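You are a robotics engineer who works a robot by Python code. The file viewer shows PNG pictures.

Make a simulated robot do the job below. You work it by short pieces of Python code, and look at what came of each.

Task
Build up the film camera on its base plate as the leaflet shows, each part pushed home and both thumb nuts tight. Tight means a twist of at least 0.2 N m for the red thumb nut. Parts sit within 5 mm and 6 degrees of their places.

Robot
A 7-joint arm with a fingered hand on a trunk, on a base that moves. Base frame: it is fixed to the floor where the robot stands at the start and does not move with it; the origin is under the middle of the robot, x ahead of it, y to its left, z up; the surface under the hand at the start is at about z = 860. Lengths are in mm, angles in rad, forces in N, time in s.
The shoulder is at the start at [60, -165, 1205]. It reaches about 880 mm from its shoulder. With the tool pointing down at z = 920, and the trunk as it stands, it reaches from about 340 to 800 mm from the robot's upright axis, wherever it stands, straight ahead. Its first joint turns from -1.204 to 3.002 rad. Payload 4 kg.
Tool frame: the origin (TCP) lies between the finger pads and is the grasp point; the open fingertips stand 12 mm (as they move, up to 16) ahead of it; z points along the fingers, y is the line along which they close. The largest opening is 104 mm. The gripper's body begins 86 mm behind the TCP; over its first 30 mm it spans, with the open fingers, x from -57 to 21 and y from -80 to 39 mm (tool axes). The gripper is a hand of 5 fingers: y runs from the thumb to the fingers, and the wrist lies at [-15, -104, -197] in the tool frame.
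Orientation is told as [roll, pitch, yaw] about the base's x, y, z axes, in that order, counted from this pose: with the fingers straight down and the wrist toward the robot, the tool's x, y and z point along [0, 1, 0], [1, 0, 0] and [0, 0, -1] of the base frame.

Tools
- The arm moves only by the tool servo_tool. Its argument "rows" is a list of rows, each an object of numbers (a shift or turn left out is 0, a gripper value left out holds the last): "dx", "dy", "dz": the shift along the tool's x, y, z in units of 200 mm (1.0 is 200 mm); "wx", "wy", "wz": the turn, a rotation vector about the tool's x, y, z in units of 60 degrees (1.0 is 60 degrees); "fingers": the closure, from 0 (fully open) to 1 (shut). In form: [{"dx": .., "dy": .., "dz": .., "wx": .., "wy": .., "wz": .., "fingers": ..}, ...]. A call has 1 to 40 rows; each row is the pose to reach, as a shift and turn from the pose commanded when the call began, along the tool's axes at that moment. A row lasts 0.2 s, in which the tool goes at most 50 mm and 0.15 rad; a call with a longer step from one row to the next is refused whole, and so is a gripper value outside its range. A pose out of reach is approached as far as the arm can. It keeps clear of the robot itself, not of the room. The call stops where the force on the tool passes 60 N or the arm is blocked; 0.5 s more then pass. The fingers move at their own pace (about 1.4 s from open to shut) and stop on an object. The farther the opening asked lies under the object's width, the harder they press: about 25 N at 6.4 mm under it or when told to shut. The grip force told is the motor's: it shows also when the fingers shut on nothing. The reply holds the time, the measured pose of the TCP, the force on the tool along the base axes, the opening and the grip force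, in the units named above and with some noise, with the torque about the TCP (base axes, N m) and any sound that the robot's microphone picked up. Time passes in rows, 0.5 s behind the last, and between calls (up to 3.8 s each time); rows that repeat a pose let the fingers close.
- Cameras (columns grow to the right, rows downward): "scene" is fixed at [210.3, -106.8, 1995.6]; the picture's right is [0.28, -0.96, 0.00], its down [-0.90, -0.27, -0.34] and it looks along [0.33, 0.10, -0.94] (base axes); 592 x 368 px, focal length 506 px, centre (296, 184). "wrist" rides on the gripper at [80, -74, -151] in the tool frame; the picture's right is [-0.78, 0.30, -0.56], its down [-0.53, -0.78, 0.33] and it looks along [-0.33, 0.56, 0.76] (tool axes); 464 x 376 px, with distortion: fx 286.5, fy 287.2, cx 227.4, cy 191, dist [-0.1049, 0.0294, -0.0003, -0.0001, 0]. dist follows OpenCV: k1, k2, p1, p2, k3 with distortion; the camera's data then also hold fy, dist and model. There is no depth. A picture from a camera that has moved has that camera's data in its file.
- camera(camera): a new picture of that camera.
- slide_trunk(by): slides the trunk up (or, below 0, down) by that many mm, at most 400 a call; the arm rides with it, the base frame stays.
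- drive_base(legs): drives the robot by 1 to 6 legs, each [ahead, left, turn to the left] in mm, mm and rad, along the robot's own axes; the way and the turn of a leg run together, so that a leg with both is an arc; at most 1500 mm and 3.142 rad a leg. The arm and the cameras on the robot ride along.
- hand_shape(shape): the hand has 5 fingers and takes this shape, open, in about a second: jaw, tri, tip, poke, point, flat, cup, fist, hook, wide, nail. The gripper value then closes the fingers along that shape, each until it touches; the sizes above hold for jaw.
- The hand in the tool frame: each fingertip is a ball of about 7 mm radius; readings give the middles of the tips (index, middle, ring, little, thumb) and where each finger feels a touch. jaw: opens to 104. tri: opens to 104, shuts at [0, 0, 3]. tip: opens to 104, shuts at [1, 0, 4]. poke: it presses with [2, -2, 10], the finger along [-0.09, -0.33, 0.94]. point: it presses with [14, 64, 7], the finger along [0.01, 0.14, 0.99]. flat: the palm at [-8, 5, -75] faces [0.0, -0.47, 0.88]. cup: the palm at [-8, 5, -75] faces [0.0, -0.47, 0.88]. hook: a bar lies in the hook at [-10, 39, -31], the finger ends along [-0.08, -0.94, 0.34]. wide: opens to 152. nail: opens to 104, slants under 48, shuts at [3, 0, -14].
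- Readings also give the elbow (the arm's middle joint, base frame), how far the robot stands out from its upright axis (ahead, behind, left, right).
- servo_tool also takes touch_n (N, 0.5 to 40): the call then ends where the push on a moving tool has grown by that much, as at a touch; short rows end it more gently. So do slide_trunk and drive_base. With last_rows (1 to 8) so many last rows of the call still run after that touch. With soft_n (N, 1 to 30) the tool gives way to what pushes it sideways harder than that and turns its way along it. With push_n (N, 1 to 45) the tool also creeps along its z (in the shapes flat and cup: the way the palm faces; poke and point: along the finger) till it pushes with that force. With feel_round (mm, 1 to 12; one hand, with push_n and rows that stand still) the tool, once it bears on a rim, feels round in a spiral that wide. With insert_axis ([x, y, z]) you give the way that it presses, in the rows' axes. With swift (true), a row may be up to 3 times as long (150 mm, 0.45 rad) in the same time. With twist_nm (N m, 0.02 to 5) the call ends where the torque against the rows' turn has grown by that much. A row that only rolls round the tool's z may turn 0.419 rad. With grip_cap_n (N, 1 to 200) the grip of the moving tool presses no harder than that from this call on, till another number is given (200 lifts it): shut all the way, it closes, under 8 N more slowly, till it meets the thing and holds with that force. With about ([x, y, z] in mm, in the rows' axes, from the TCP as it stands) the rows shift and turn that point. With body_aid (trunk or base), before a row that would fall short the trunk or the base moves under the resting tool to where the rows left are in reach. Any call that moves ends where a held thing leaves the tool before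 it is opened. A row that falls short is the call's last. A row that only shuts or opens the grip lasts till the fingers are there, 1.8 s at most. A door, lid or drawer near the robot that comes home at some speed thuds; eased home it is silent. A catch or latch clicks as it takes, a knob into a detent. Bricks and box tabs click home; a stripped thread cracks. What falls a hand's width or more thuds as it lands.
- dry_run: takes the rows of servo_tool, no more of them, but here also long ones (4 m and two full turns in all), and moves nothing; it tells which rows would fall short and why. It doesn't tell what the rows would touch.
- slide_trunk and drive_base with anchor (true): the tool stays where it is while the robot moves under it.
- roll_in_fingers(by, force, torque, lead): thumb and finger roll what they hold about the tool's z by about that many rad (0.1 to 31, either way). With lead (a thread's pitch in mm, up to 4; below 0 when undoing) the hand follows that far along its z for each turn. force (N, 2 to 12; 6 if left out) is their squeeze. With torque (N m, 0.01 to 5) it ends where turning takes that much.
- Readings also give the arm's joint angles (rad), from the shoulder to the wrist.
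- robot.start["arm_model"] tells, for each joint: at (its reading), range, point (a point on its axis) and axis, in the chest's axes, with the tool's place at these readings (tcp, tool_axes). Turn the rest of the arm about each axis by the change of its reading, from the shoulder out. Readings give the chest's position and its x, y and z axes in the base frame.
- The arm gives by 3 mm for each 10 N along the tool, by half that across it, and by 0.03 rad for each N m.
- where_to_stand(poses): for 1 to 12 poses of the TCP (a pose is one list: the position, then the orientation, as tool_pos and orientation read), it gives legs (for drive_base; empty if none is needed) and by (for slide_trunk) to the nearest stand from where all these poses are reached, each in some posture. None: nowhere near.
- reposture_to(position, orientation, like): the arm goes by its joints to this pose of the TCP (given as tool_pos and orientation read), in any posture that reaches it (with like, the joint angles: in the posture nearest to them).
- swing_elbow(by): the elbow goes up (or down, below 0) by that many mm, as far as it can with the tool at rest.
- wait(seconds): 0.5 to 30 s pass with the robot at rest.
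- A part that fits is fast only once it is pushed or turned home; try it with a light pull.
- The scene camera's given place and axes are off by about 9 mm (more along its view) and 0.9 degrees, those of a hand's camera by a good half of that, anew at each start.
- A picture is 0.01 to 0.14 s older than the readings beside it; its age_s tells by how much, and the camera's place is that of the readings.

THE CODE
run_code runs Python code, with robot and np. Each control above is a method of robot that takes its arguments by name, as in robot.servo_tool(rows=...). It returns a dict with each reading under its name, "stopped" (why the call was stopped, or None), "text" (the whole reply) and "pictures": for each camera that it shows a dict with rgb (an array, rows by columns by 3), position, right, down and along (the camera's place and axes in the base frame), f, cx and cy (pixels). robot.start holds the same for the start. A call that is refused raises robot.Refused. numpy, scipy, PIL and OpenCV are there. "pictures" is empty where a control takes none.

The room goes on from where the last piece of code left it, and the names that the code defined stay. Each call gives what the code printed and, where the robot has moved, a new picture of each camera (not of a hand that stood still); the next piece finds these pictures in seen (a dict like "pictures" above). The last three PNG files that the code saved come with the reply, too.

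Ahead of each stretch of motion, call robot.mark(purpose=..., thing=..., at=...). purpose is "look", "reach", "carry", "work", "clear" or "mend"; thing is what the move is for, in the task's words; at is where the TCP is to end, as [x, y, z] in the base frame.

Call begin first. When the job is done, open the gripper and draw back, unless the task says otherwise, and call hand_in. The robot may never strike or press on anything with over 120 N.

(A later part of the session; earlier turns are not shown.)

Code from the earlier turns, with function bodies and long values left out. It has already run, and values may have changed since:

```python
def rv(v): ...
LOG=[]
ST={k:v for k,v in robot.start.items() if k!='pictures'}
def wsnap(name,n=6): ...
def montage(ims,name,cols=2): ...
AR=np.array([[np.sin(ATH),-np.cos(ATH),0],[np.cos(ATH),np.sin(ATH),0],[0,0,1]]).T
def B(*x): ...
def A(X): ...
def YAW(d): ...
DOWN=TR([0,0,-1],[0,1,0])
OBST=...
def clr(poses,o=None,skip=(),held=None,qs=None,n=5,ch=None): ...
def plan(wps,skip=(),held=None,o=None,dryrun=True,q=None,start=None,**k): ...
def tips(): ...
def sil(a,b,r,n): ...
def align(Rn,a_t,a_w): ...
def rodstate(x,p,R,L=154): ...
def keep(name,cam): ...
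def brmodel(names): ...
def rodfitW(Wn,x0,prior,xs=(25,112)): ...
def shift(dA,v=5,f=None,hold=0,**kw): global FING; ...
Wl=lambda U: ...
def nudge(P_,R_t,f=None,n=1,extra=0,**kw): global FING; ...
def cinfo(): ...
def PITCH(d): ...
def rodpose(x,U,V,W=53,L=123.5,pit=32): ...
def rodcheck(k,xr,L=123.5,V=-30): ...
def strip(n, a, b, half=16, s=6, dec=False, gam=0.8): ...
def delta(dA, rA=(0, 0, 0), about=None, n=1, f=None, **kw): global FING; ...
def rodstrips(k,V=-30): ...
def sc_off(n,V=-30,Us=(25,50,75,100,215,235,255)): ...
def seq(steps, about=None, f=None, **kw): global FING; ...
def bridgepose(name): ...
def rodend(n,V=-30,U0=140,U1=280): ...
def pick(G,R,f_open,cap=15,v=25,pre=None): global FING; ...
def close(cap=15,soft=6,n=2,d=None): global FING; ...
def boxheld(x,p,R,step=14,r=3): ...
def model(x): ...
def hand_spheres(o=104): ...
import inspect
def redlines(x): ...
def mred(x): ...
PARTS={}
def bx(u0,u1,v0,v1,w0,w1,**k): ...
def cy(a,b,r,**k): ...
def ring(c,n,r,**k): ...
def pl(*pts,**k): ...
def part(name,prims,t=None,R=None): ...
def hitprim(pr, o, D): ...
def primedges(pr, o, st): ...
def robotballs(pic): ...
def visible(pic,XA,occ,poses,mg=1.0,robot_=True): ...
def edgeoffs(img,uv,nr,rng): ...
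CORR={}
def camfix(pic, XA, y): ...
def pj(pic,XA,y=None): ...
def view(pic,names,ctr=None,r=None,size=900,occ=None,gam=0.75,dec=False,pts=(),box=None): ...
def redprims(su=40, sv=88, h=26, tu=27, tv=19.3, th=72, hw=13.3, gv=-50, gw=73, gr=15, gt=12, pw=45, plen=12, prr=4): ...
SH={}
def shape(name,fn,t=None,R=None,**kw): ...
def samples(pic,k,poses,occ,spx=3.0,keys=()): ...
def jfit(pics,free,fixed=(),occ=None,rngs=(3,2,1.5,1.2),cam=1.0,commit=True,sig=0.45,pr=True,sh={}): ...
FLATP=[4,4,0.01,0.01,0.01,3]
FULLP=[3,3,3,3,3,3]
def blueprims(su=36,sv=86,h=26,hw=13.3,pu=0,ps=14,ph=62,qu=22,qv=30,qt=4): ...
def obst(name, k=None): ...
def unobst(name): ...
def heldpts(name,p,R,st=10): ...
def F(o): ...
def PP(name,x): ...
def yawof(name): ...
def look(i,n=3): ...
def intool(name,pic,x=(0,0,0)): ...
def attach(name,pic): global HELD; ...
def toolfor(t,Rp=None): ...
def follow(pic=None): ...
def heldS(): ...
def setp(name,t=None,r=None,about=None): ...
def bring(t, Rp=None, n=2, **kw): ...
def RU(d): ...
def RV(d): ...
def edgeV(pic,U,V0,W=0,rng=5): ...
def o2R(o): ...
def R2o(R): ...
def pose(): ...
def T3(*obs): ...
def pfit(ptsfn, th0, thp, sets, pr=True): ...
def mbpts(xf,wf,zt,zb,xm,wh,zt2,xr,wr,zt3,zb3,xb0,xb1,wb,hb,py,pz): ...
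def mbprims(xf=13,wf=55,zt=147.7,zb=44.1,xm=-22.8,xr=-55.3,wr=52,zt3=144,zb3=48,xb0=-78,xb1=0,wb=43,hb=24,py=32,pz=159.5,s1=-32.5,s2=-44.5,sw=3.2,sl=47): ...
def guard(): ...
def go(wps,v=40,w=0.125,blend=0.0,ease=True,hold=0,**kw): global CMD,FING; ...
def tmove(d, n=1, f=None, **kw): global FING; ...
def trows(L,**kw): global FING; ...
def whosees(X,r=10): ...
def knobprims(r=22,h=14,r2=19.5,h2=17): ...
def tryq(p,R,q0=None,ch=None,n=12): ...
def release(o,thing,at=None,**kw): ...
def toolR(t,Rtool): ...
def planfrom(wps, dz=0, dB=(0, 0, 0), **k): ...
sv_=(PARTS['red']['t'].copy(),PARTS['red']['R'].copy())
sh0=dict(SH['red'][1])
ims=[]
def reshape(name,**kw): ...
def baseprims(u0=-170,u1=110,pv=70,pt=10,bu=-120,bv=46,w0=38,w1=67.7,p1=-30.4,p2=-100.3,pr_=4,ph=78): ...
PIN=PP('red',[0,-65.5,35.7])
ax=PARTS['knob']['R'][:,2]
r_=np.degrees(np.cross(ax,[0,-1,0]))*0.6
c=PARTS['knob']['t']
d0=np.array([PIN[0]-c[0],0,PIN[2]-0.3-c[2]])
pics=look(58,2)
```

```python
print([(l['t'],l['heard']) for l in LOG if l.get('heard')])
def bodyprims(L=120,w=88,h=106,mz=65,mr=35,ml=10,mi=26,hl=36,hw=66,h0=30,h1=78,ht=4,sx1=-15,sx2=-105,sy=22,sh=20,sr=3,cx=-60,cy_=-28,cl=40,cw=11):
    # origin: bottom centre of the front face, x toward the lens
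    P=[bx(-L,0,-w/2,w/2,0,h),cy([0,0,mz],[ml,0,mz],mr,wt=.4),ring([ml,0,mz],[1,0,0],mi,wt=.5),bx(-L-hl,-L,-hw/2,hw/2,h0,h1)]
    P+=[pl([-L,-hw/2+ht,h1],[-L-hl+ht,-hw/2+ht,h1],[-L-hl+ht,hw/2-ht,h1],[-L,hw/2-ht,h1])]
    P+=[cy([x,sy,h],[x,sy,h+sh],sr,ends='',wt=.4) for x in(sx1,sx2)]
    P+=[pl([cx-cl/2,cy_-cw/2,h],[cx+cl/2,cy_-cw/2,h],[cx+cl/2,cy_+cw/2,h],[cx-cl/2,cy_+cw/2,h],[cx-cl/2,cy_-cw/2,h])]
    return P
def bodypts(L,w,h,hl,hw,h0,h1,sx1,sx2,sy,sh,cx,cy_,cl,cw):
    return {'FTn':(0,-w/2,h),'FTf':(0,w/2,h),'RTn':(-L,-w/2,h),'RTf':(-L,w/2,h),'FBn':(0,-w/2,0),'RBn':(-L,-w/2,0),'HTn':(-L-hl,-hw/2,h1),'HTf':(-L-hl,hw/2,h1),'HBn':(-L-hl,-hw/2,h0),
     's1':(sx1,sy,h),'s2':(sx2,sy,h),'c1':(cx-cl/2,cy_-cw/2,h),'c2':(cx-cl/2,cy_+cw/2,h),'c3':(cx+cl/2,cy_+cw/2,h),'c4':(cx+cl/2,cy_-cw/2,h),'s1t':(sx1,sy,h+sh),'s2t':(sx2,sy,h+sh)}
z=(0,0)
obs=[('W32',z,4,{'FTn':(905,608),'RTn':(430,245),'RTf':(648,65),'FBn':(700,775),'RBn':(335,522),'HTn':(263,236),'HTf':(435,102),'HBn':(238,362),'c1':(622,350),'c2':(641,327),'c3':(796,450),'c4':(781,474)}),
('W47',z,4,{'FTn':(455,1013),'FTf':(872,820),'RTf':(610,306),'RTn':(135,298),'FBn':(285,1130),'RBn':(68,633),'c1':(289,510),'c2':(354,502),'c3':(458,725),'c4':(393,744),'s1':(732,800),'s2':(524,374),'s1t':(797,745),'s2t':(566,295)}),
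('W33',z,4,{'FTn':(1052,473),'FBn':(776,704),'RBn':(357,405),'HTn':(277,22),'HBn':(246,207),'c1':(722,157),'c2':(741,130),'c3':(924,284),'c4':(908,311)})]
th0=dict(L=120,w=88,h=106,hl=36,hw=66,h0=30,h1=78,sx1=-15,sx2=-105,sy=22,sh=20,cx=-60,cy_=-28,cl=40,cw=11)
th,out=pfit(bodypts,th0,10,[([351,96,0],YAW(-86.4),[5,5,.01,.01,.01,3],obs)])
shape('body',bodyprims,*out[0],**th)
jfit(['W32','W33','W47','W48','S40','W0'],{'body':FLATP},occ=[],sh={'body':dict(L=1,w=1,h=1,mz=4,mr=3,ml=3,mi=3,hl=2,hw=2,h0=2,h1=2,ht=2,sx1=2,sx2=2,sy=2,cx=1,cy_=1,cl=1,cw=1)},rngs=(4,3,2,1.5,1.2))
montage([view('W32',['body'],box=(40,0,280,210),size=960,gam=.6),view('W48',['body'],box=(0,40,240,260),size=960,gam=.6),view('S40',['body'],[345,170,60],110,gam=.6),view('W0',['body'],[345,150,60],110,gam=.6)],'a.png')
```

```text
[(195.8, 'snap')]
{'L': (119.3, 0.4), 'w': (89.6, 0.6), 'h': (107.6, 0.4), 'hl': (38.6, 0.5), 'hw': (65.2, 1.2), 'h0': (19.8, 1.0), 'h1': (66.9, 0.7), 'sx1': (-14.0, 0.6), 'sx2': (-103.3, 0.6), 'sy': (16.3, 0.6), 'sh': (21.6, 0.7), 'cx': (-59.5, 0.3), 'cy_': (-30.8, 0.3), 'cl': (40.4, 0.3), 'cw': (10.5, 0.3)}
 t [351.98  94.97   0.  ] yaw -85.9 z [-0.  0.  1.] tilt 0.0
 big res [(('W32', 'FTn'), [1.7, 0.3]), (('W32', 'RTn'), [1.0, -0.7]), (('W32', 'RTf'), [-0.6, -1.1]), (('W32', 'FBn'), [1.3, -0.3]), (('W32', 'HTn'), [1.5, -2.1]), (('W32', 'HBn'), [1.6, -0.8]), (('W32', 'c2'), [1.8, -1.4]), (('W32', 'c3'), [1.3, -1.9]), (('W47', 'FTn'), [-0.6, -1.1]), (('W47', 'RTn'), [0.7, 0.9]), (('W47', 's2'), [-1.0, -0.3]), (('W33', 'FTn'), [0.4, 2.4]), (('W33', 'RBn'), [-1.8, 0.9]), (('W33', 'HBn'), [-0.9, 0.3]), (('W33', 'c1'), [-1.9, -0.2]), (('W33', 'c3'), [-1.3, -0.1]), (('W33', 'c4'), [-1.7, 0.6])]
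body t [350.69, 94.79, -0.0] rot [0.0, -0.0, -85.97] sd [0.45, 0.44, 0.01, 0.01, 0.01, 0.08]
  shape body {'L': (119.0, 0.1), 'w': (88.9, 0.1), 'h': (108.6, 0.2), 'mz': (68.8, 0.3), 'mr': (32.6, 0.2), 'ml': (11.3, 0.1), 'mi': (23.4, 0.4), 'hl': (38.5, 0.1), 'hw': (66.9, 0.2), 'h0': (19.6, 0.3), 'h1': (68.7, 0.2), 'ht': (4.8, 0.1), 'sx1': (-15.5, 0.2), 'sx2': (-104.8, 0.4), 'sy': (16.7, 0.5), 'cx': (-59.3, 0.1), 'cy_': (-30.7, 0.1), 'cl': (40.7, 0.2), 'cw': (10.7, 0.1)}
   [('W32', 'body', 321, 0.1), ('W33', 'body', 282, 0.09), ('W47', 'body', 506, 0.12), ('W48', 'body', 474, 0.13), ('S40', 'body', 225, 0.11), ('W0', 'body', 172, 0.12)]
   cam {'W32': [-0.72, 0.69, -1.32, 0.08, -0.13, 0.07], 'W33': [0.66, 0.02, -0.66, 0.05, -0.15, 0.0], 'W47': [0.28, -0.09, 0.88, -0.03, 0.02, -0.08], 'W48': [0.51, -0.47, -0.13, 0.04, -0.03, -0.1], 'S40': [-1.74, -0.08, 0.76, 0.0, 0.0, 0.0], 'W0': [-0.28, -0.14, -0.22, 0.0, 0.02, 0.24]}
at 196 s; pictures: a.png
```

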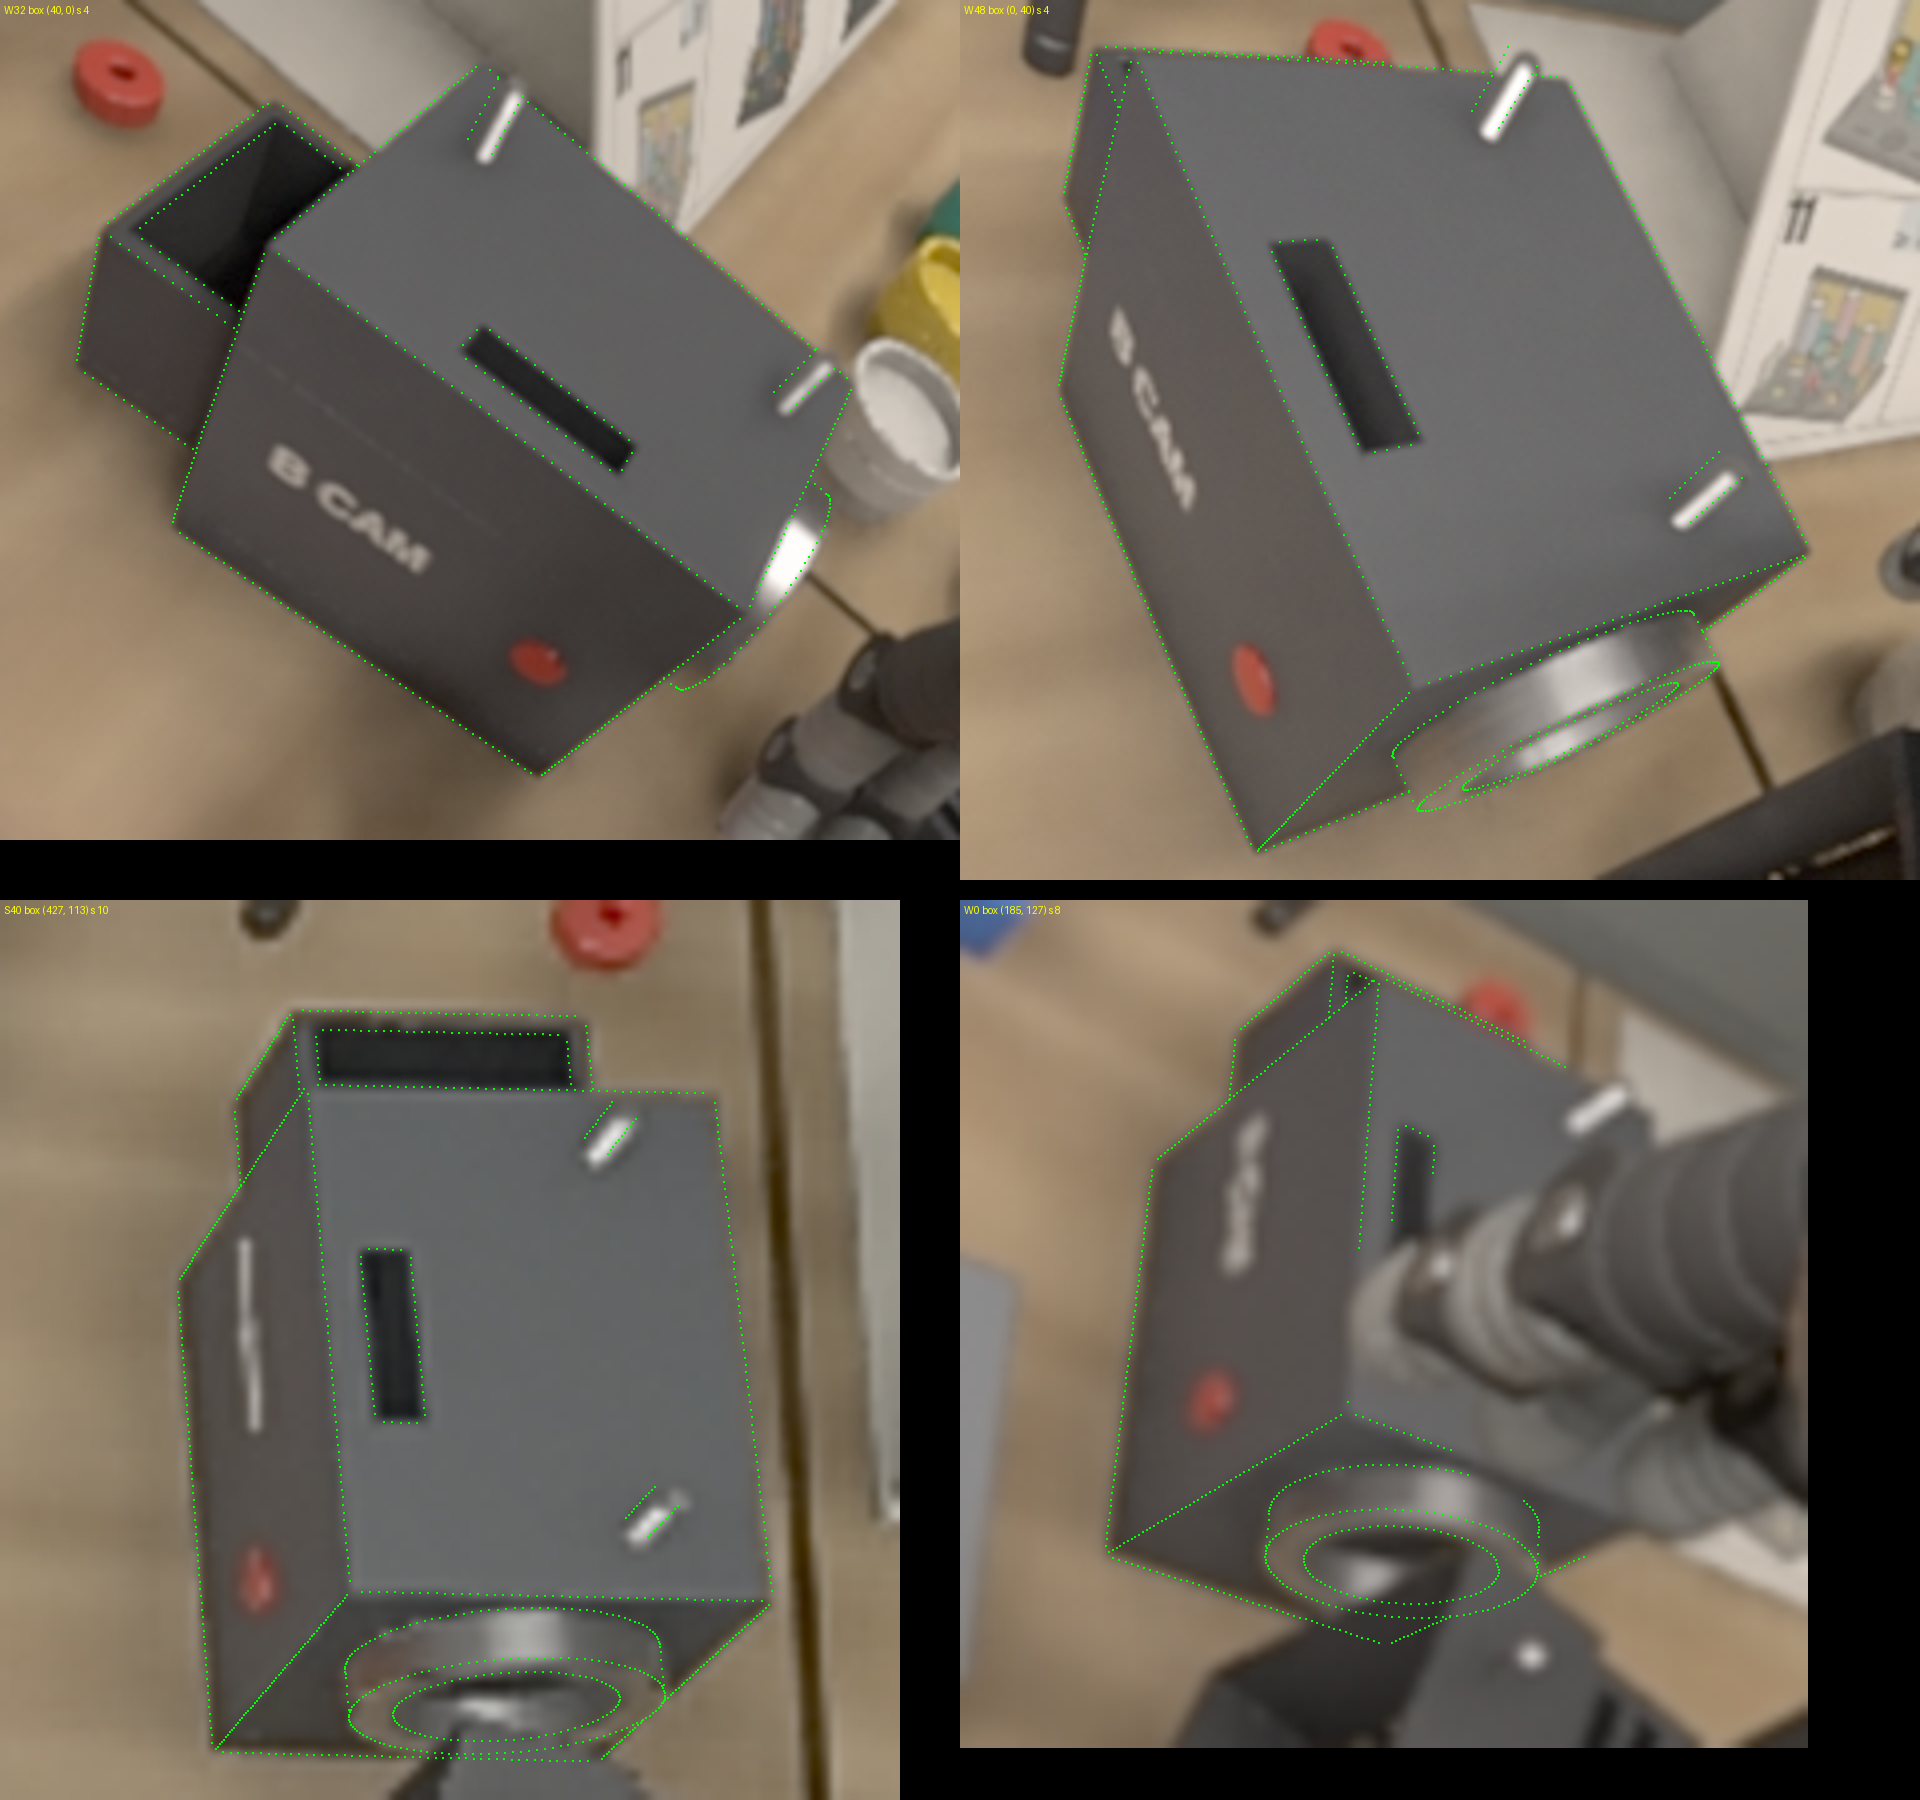

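```python
reshape('body',sx1=-14.3,sx2=-104,sy=17.5,L=119.4,w=89.2)
for k in('body','holder'): OBST.pop(k,None)
obst('body');setp('knob',[20,-66,88.7]);PARTS['knob']['R']=RU(90);PARTS['knob']['R']=AR.T@RU(90)@AR;obst('knob');HELD=None
print(np.round(AR.T@RU(90)@AR,2))
pn,Rn=pose();an=A(pn)
g=PP('body',[-61,0,108.6-5.5]);Rg=YAW(yawof('body'))@DOWN;print(g,yawof('body'))
w1=[(B(an+[0,-22,2]),Rn,F(60),20),(B(an+[55,-35,45]),RU(70)@YAW(80)@DOWN,F(70)),(B(170,-40,190),RU(30)@YAW(40)@DOWN,F(90)),(B(280,90,205),YAW(-35)@DOWN,F(104)),(B(g+[0,0,62]),Rg,F(104)),(B(g+[0,0,24]),Rg,F(104),25)]
FING=F(60);ps,qs=plan(w1);FING=1.0;print(np.round(qs[::3],2))
clr(ps[3:]+[(B(g),Rg,F(104))],qs=qs[3:]+qs[-1:],n=8)
```

```text
[[ 1.  0.  0.]
 [ 0. -0. -1.]
 [-0.  1.  0.]]
[346.4  155.64 103.1 ] -85.97273002276714
rows 34 err 0.0 q [0.91, 0.9, -1.03, 1.19, 0.57, -1.54, 1.78] margin [1.69, 0.8, 0.5, 0.24, 1.03, 0.41, 0.85] elbowA [ 293.38 -178.44  380.16]
clear: [('knob#0', 6, 'row0', 's17'), ('knob#1', 7, 'row0', 's17'), ('body#0', 13, 'row33', 's5'), ('red#1', 22, 'row0', 's17'), ('red#3', 24, 'row0', 's17')]
every row is in reach

[[ 0.57  1.05 -2.06  1.85 -1.82 -1.22  0.92]
 [ 0.57  1.28 -2.04  2.06 -1.82 -1.07  1.13]
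 [ 0.63  1.52 -1.95  2.21 -1.74 -0.86  1.5 ]
 [ 0.7   1.67 -1.8   2.27 -1.56 -0.62  1.85]
 [ 0.77  1.76 -1.63  2.25 -1.34 -0.32  2.16]
 [ 0.66  1.72 -1.39  2.24 -0.46 -0.4   1.66]
 [ 0.61  1.63 -1.18  2.19  0.18 -0.63  1.37]
 [ 0.7   1.49 -1.07  2.05  0.56 -0.93  1.29]
 [ 0.79  1.32 -1.01  1.85  0.71 -1.22  1.33]
 [ 0.84  1.16 -1.    1.64  0.64 -1.44  1.55]
 [ 0.92  0.98 -1.01  1.34  0.59 -1.59  1.72]
 [ 0.91  0.9  -1.03  1.19  0.57 -1.54  1.78]]
clear: [('body#0', 6, 'row31', 's5'), ('body#5', 15, 'row31', 's11'), ('knob#1', 19, 'row0', 's0'), ('knob#0', 22, 'row0', 's0'), ('red#3', 29, 'row0', 's0'), ('red#1', 37, 'row0', 's5'), ('red#2', 37, 'row3', 's0'), ('body#6', 38, 'row31', 's3')]
at 196 s; pictures: scene, wrist
```

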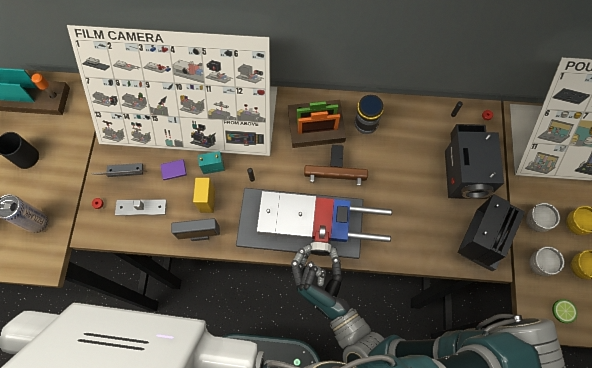

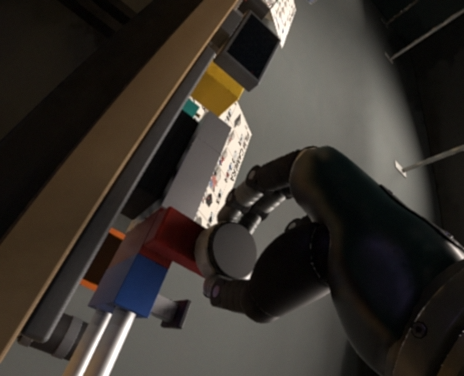

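```python
def aU(d): return rv(np.array([np.radians(d),0,0]))
def aV(d): return rv(np.array([0,np.radians(d),0]))
release(60,'focus knob',w1[0][0])
robot.mark(purpose='reach',thing='camera body',at=B(g).round().tolist())
go(w1,w=0.14)
pics=look(59)
jfit(pics,{'body':FLATP});c,Rt=intool('body','W59',[-61,0,108.6]);print(c,np.round(Rt,3),ST['fingertips'])
montage([view('W59',['body'],size=930),view('S59',['knob','red','blue','base','body','mbox'],[180,50,50],270,size=930)],'a.png')
```

```text
t 197.5 pos [444.0, -72.0, 948.7] ori [-91.04  -0.34 102.39] F [-0.1, 0.3, -0.1] T [0.0, -0.01, 0.02] open 60.1 grip 0.2 | stop: None 
  tips [[9.0, 36.8, 3.6], [-8.7, 37.3, 3.6], [-24.9, -6.1, -56.2], [-36.7, -8.1, -63.2], [-0.8, -39.2, 3.1]]
t 204.8 pos [737.3, -348.9, 991.5] ori [ -0.29  -0.29 -74.77] F [-0.8, 0.4, -0.1] T [0.01, 0.0, 0.0] open 100.3 grip 0.1 | stop: None 
  atA [344.23 154.47 129.82] errA [-2.17 -1.17  2.72] [-0.16 -0.25 -0.01] FA [-0.55 -0.71 -0.1 ] q [1.0, 0.939, -1.208, 1.232, 0.656, -1.522, 1.854]
body t [349.52, 95.34, 0.0] rot [0.0, 0.0, -85.94] sd [0.83, 0.8, 0.01, 0.01, 0.01, 0.19]
   [('W59', 'body', 284, 0.16), ('S59', 'body', 16, 0.09)]
   cam {'W59': [0.08, -0.06, 1.9, 0.27, 0.07, 0.01], 'S59': [-0.44, 0.24, -0.03, 0.0, 0.0, 0.0]}
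[ 2.09  2.87 20.94] [[-1.    0.   -0.01]
 [ 0.    1.    0.  ]
 [ 0.01  0.   -1.  ]] [[7.1, 54.1, 3.7], [-8.4, 58.2, 3.9], [-24.7, -6.7, -55.1], [-36.6, -8.4, -62.2], [-0.4, -59.6, 2.1]]
at 205 s; pictures: scene, wrist, a.png
```

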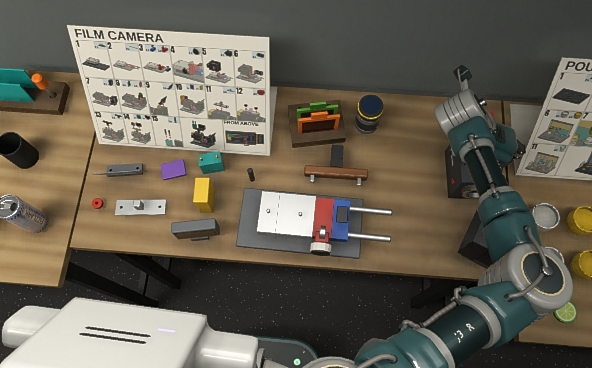

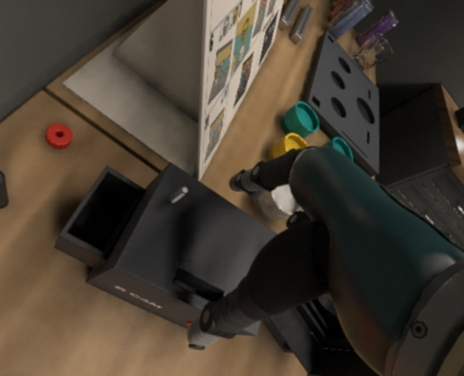

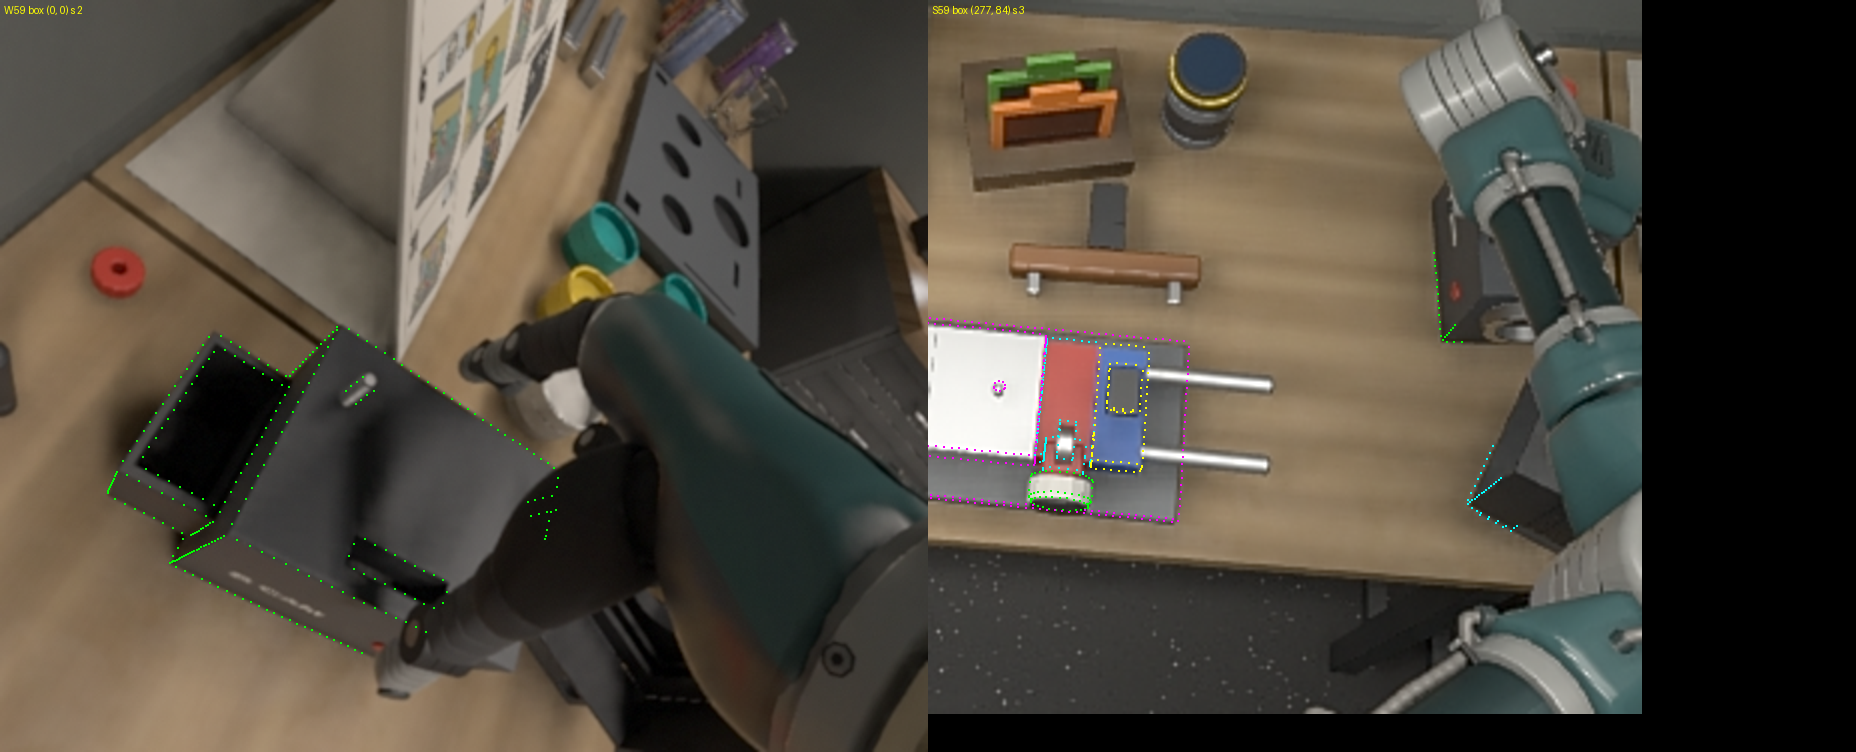

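```python
r=trows([(2,4.5,3),(2,4.8,9),(2,4.8,15),(2,4.8,21),(2,4.8,25.5)],touch_n=4);print(ST.get('touch'),A(pose()[0]))
if not r['stopped']:
    close(soft=7)
    wsnap('W60',2);jfit(['W60'],{'body':FLATP});attach('body','W60');print(intool('body','W60',[-61,0,108.6])[0])
    view('W60',['body'],size=1000).save('a.png')
```

```text
t 206.4 pos [741.3, -351.4, 966.1] ori [ -0.29  -0.29 -74.77] F [-1.0, 0.1, 0.1] T [0.01, 0.0, 0.0] open 100.3 grip 0.1 | stop: None 
None [349.06 157.41 103.67]
t 207.7 pos [739.4, -353.1, 967.3] ori [ -0.29  -0.23 -74.77] F [0.8, -1.6, 0.7] T [0.13, 0.05, -0.03] open 89.8 grip 7.0 | stop: None 
  tips [[9.2, 47.5, 4.1], [-8.9, 49.0, 4.3], [-0.6, -55.3, 3.4]] touch [[8.8, 43.5, 2.7], [-9.0, 43.1, 4.0], None, None, [0.7, -46.5, -2.5]] dz [-1.4, -0.3, None, None, -5.9]
body t [350.82, 95.31, 0.0] rot [0.0, 0.0, -85.98] sd [0.95, 0.87, 0.01, 0.01, 0.01, 0.2]
   [('W60', 'body', 284, 0.16)]
   cam {'W60': [0.05, -0.01, 0.84, 0.32, -0.02, 0.01]}
held body at [-60.11  -1.71 104.66] rot off deg [ 0.17  0.34 -0.11]
[ 0.24 -1.5  -4.3 ]
at 208 s; pictures: scene, wrist, a.png
```

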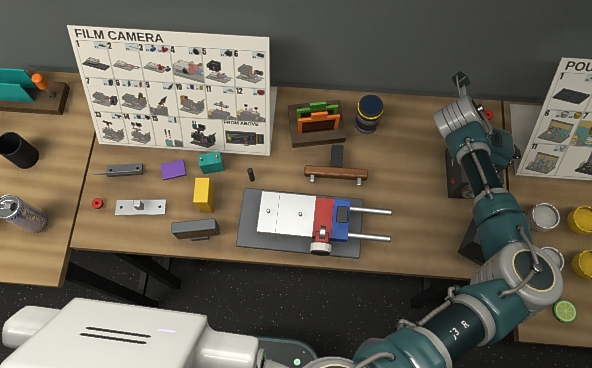

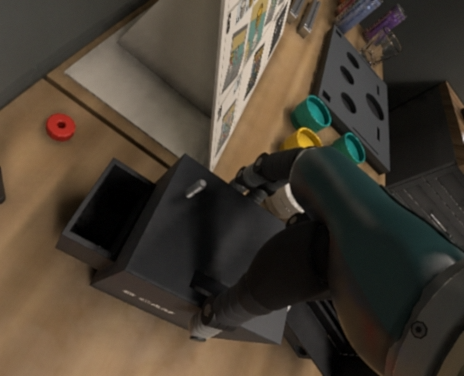

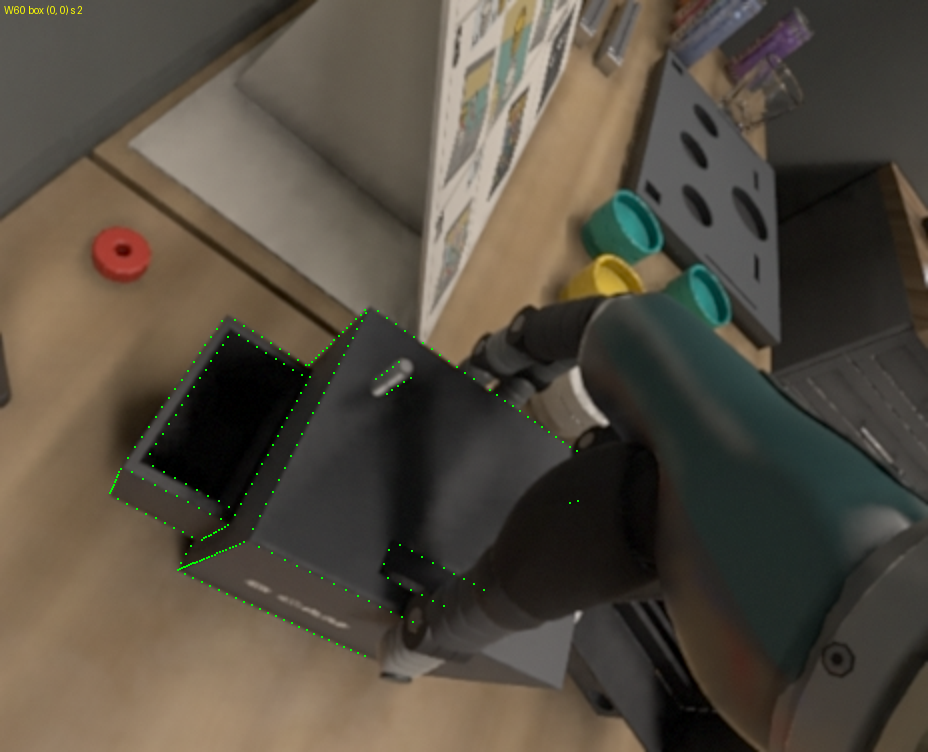

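```python
Pa,Ra=toolfor([0,0,86])
robot.mark(purpose='carry',thing='camera body',at=Pa.round().tolist())
trows([(0,0,0),(0,0,0),(0,0,-4),(0,0,-10),(0,0,-16),(0,0,-16),(0,0,-16)],grip_cap_n=26);cinfo();print(ST.get('mean force'))
wsnap('W61',2);follow('W61');jfit(['W61'],{'body':FULLP},rngs=(5,3,2,1.5));attach('body','W61');print(intool('body','W61',[-61,0,108.6])[0])
view('W61',['body'],size=1000).save('a.png')
```

```text
t 209.3 pos [741.8, -352.6, 981.4] ori [ -0.34  -0.23 -74.71] F [0.8, -0.2, -10.8] T [0.0, 0.04, 0.0] open 87.9 grip 24.8 | stop: None 
  tips [[9.0, 46.9, 4.2], [-8.1, 47.4, 3.8], [0.8, -53.3, 4.2]] touch [[9.4, 43.2, 4.6], [-7.8, 42.2, 3.8], None, None, [1.2, -47.7, -2.4]] dz [0.4, 0.0, None, None, -6.6]
[-0.2, 0.09, -10.71]
body t [351.86, 99.1, 14.09] rot [0.72, 0.47, -85.68] sd [1.22, 1.17, 0.96, 0.2, 0.2, 0.2]
   [('W61', 'body', 291, 0.19)]
   cam {'W61': [0.05, 0.08, -0.09, 0.04, -0.01, 0.02]}
held body at [-58.79  -0.82 106.06] rot off deg [ 0.11  0.96 -0.32]
[ 0.39 -0.93 -3.54]
at 209 s; pictures: scene, wrist, a.png
```

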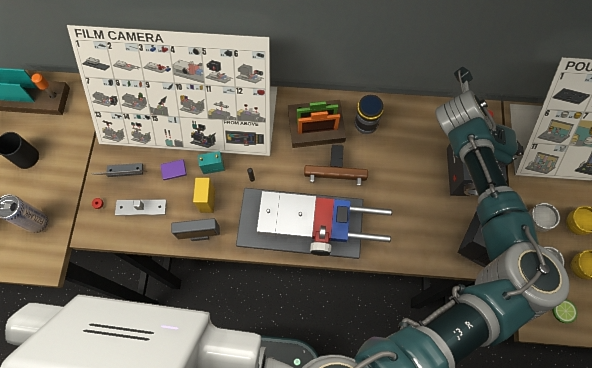

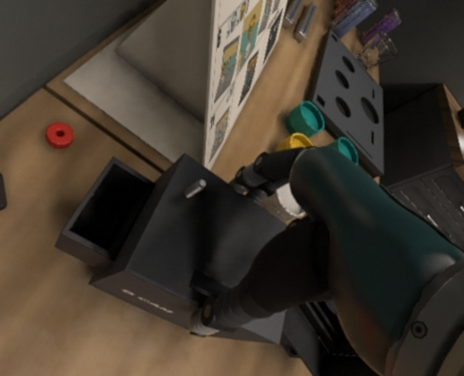

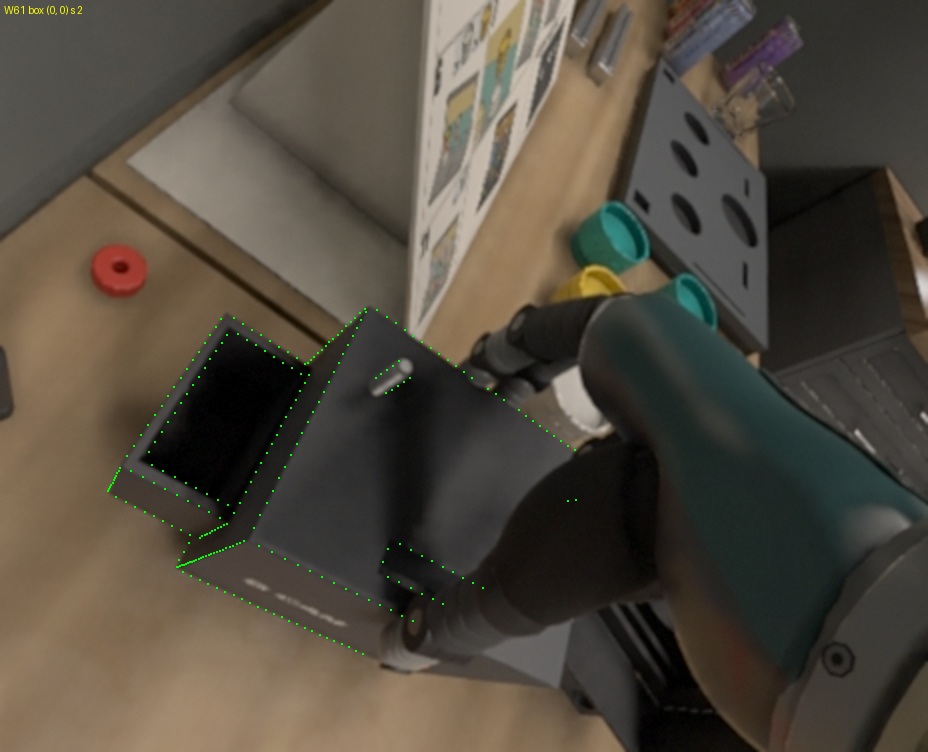

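```python
unobst('body');OBST['pins']=np.array([-65,0,0,78,8,60,78.5])
def bodyat(u,v,w,yw): return toolfor(np.array([u,v,w])+YAW(yw)@[61,0,0],yw)
Pa,Ra=toolfor([0,0,87])
wb=[(*bodyat(320,152,50,-84),1.0,22),(*bodyat(215,128,88,-50),1.0,28),(*bodyat(60,115,95,-10),1.0,30),(*bodyat(-52,80,96,0),1.0,28),(*bodyat(-61,0,93,0),1.0,22),(Pa,Ra,1.0,8)]
ps,qs=plan(wb,held=heldS(),o=90,skip=('table',),blend=2.5);print(np.round(qs[::4],2))
```

```text
rows 24 err 0.0 q [1.03, 0.8, -1.46, 2.33, 0.45, -1.59, 1.48] margin [1.88, 1.19, 1.1, 0.18, 2.2, 0.41, 1.16] elbowA [ 268.93 -141.83  381.96]
clear: [('red#1', 6, 'row22', 's125'), ('red#2', 9, 'row23', 's168'), ('pins', 16, 'row19', 's29'), ('bridge', 19, 'row23', 's28'), ('knob#0', 21, 'row23', 's124')]
every row is in reach

[[ 0.99  0.92 -1.2   1.2   0.65 -1.5   1.84]
 [ 1.02  1.01 -1.22  1.52  0.66 -1.58  1.79]
 [ 1.04  1.08 -1.27  1.85  0.64 -1.48  1.58]
 [ 1.07  1.01 -1.32  1.99  0.62 -1.35  1.34]
 [ 1.09  0.84 -1.37  2.08  0.58 -1.42  1.31]
 [ 1.05  0.8  -1.43  2.28  0.5  -1.56  1.44]]
at 209 s; pictures: scene, wrist
```

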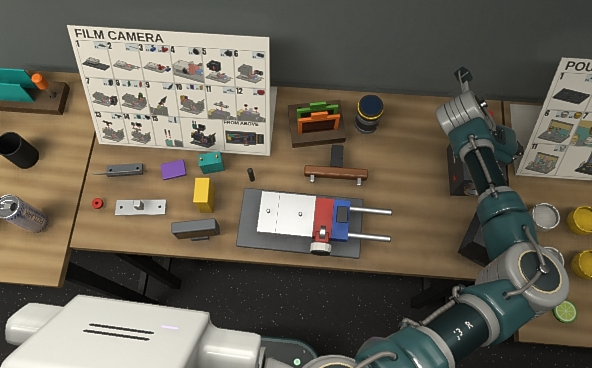

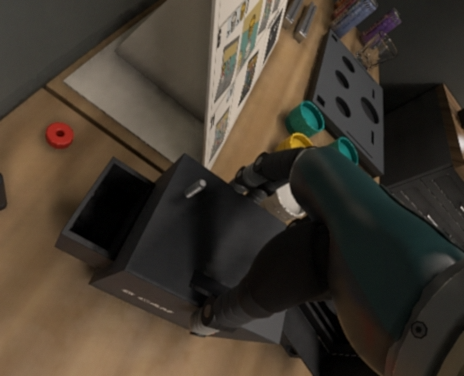

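```python
Pa,Ra=toolfor([-1,0,87]);wb[-2]=(*bodyat(-63,0,93,0),1.0,22);wb[-1]=(Pa,Ra,1.0,8)
go(wb,blend=2.5);cinfo()
pics=look(62);follow('W62')
jfit(pics,{'body':FULLP},fixed=['base','red','blue','knob'],occ=['rodN','rodF'],rngs=(5,3,2,1.5,1.2));attach('body','W62')
montage([view('W62',['body','base','red','knob'],size=930,occ=['blue']),view('S62',['body','base','red','blue','knob'],[-50,0,120],140,size=930)],'a.png')
```

```text
t 214.3 pos [507.3, 20.9, 1055.1] ori [-0.92 -0.11 10.77] F [-0.4, 0.1, -11.1] T [0.02, 0.0, 0.02] open 88.0 grip 24.5 | stop: None 
  atA [-61.89   0.06 192.44] errA [-0.34 -0.88  0.37] [ 0.04  0.1  -0.08] FA [ -0.18  -0.37 -11.1 ] q [0.986, 0.791, -1.422, 2.335, 0.436, -1.607, 1.463]
  tips [[9.0, 46.9, 4.2], [-8.7, 47.3, 3.9], [0.8, -53.3, 4.2]] touch [[8.9, 42.9, 3.7], [-9.7, 42.8, 4.2], None, None, [0.4, -47.4, -1.5]] dz [-0.5, 0.3, None, None, -5.7]
body t [-3.45, 0.71, 86.19] rot [0.27, 0.13, 0.56] sd [0.19, 0.14, 0.44, 0.09, 0.12, 0.07]
   [('W62', 'body', 294, 0.2), ('W62', 'base', 194, 0.31), ('W62', 'red', 43, 0.39), ('W62', 'knob', 23, 0.24), ('S62', 'body', 60, 0.24), ('S62', 'base', 28, 0.12)]
   cam {'W62': [0.19, -1.16, -0.49, 0.34, -0.16, -0.46], 'S62': [1.43, -0.71, -0.34, -0.0, -0.0, -0.0]}
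held body at [-59.32  -0.1  106.83] rot off deg [-0.42  0.77 -0.51]
at 214 s; pictures: scene, wrist, a.png
```

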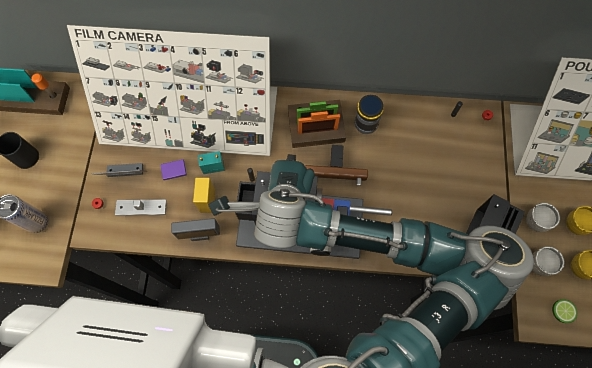

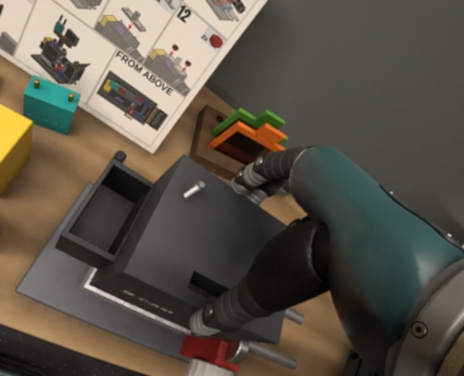

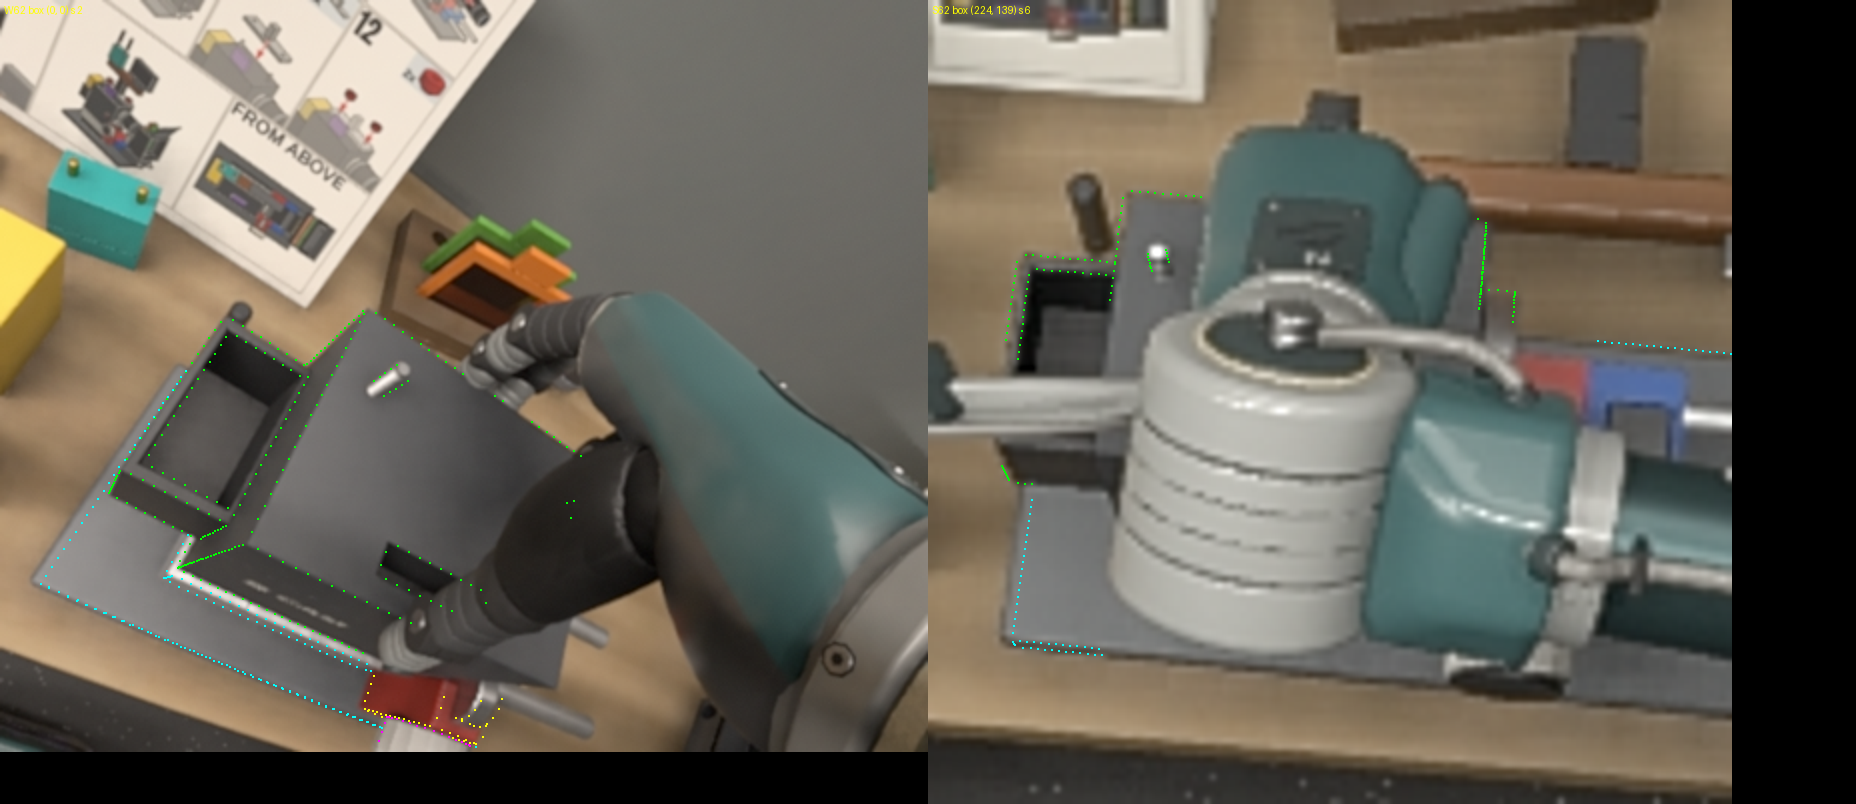

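```python
src=inspect.getsource(jfit)
src=src.replace("[1.5,1.5,1.5,.001,.001,.001]","[.6,.6,1.0,.001,.001,.001]").replace("x=np.zeros(len(prior))\n","x=np.zeros(len(prior));xm=x.copy()\n    for j,n in enumerate(pics):\n        if n[0]=='S': xm[6*(nf+j):6*(nf+j)+3]=SC0\n").replace("CORR.get(n,np.zeros(6))*(cam>0)","CORR.get(n,xm[6*(nf+j):6*(nf+j)+6])*(cam>0)").replace("return np.r_[r,x/prior]","return np.r_[r,(x-xm)/prior]")
JSRC=src;exec(src);SC0=np.array([-1.7,-0.75,-1.2])
reshape('base',u0=-170,pt=10.5,pv=69.6,bu=-120,bv=46,w0=37.3,p1=-30,p2=-100,pr_=4)
for n in pics: CORR.pop(n,None)
setp('body',[-1,0,86.5],[0,0,0])
jfit(pics,{'body':FULLP},fixed=['base','red','blue','knob'],occ=['rodN','rodF'],rngs=(3,2,1.5,1.2));attach('body','W62')
montage([view('W62',['body','base','red','knob'],box=(10,140,320,376),size=930,occ=['blue']),view('W62',['body','base','red','knob'],box=(50,220,160,330),size=930,dec=True),view('S62',['body','base','red','blue','knob'],[-50,0,120],140,size=930)],'a.png')
```

```text
body t [-1.8, 0.78, 84.64] rot [0.71, 0.17, 0.19] sd [0.18, 0.15, 0.43, 0.08, 0.12, 0.07]
   [('W62', 'body', 288, 0.2), ('W62', 'base', 199, 0.22), ('W62', 'red', 44, 0.41), ('W62', 'knob', 22, 0.32), ('S62', 'body', 57, 0.25), ('S62', 'base', 30, 0.25)]
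   cam {'W62': [-1.13, -0.11, 1.51, -0.1, -0.2, -0.1], 'S62': [-0.86, -0.39, -1.03, 0.0, -0.0, -0.0]}
held body at [-59.33  -0.11 106.89] rot off deg [-0.42  0.77 -0.5 ]
at 214 s; pictures: a.png
```

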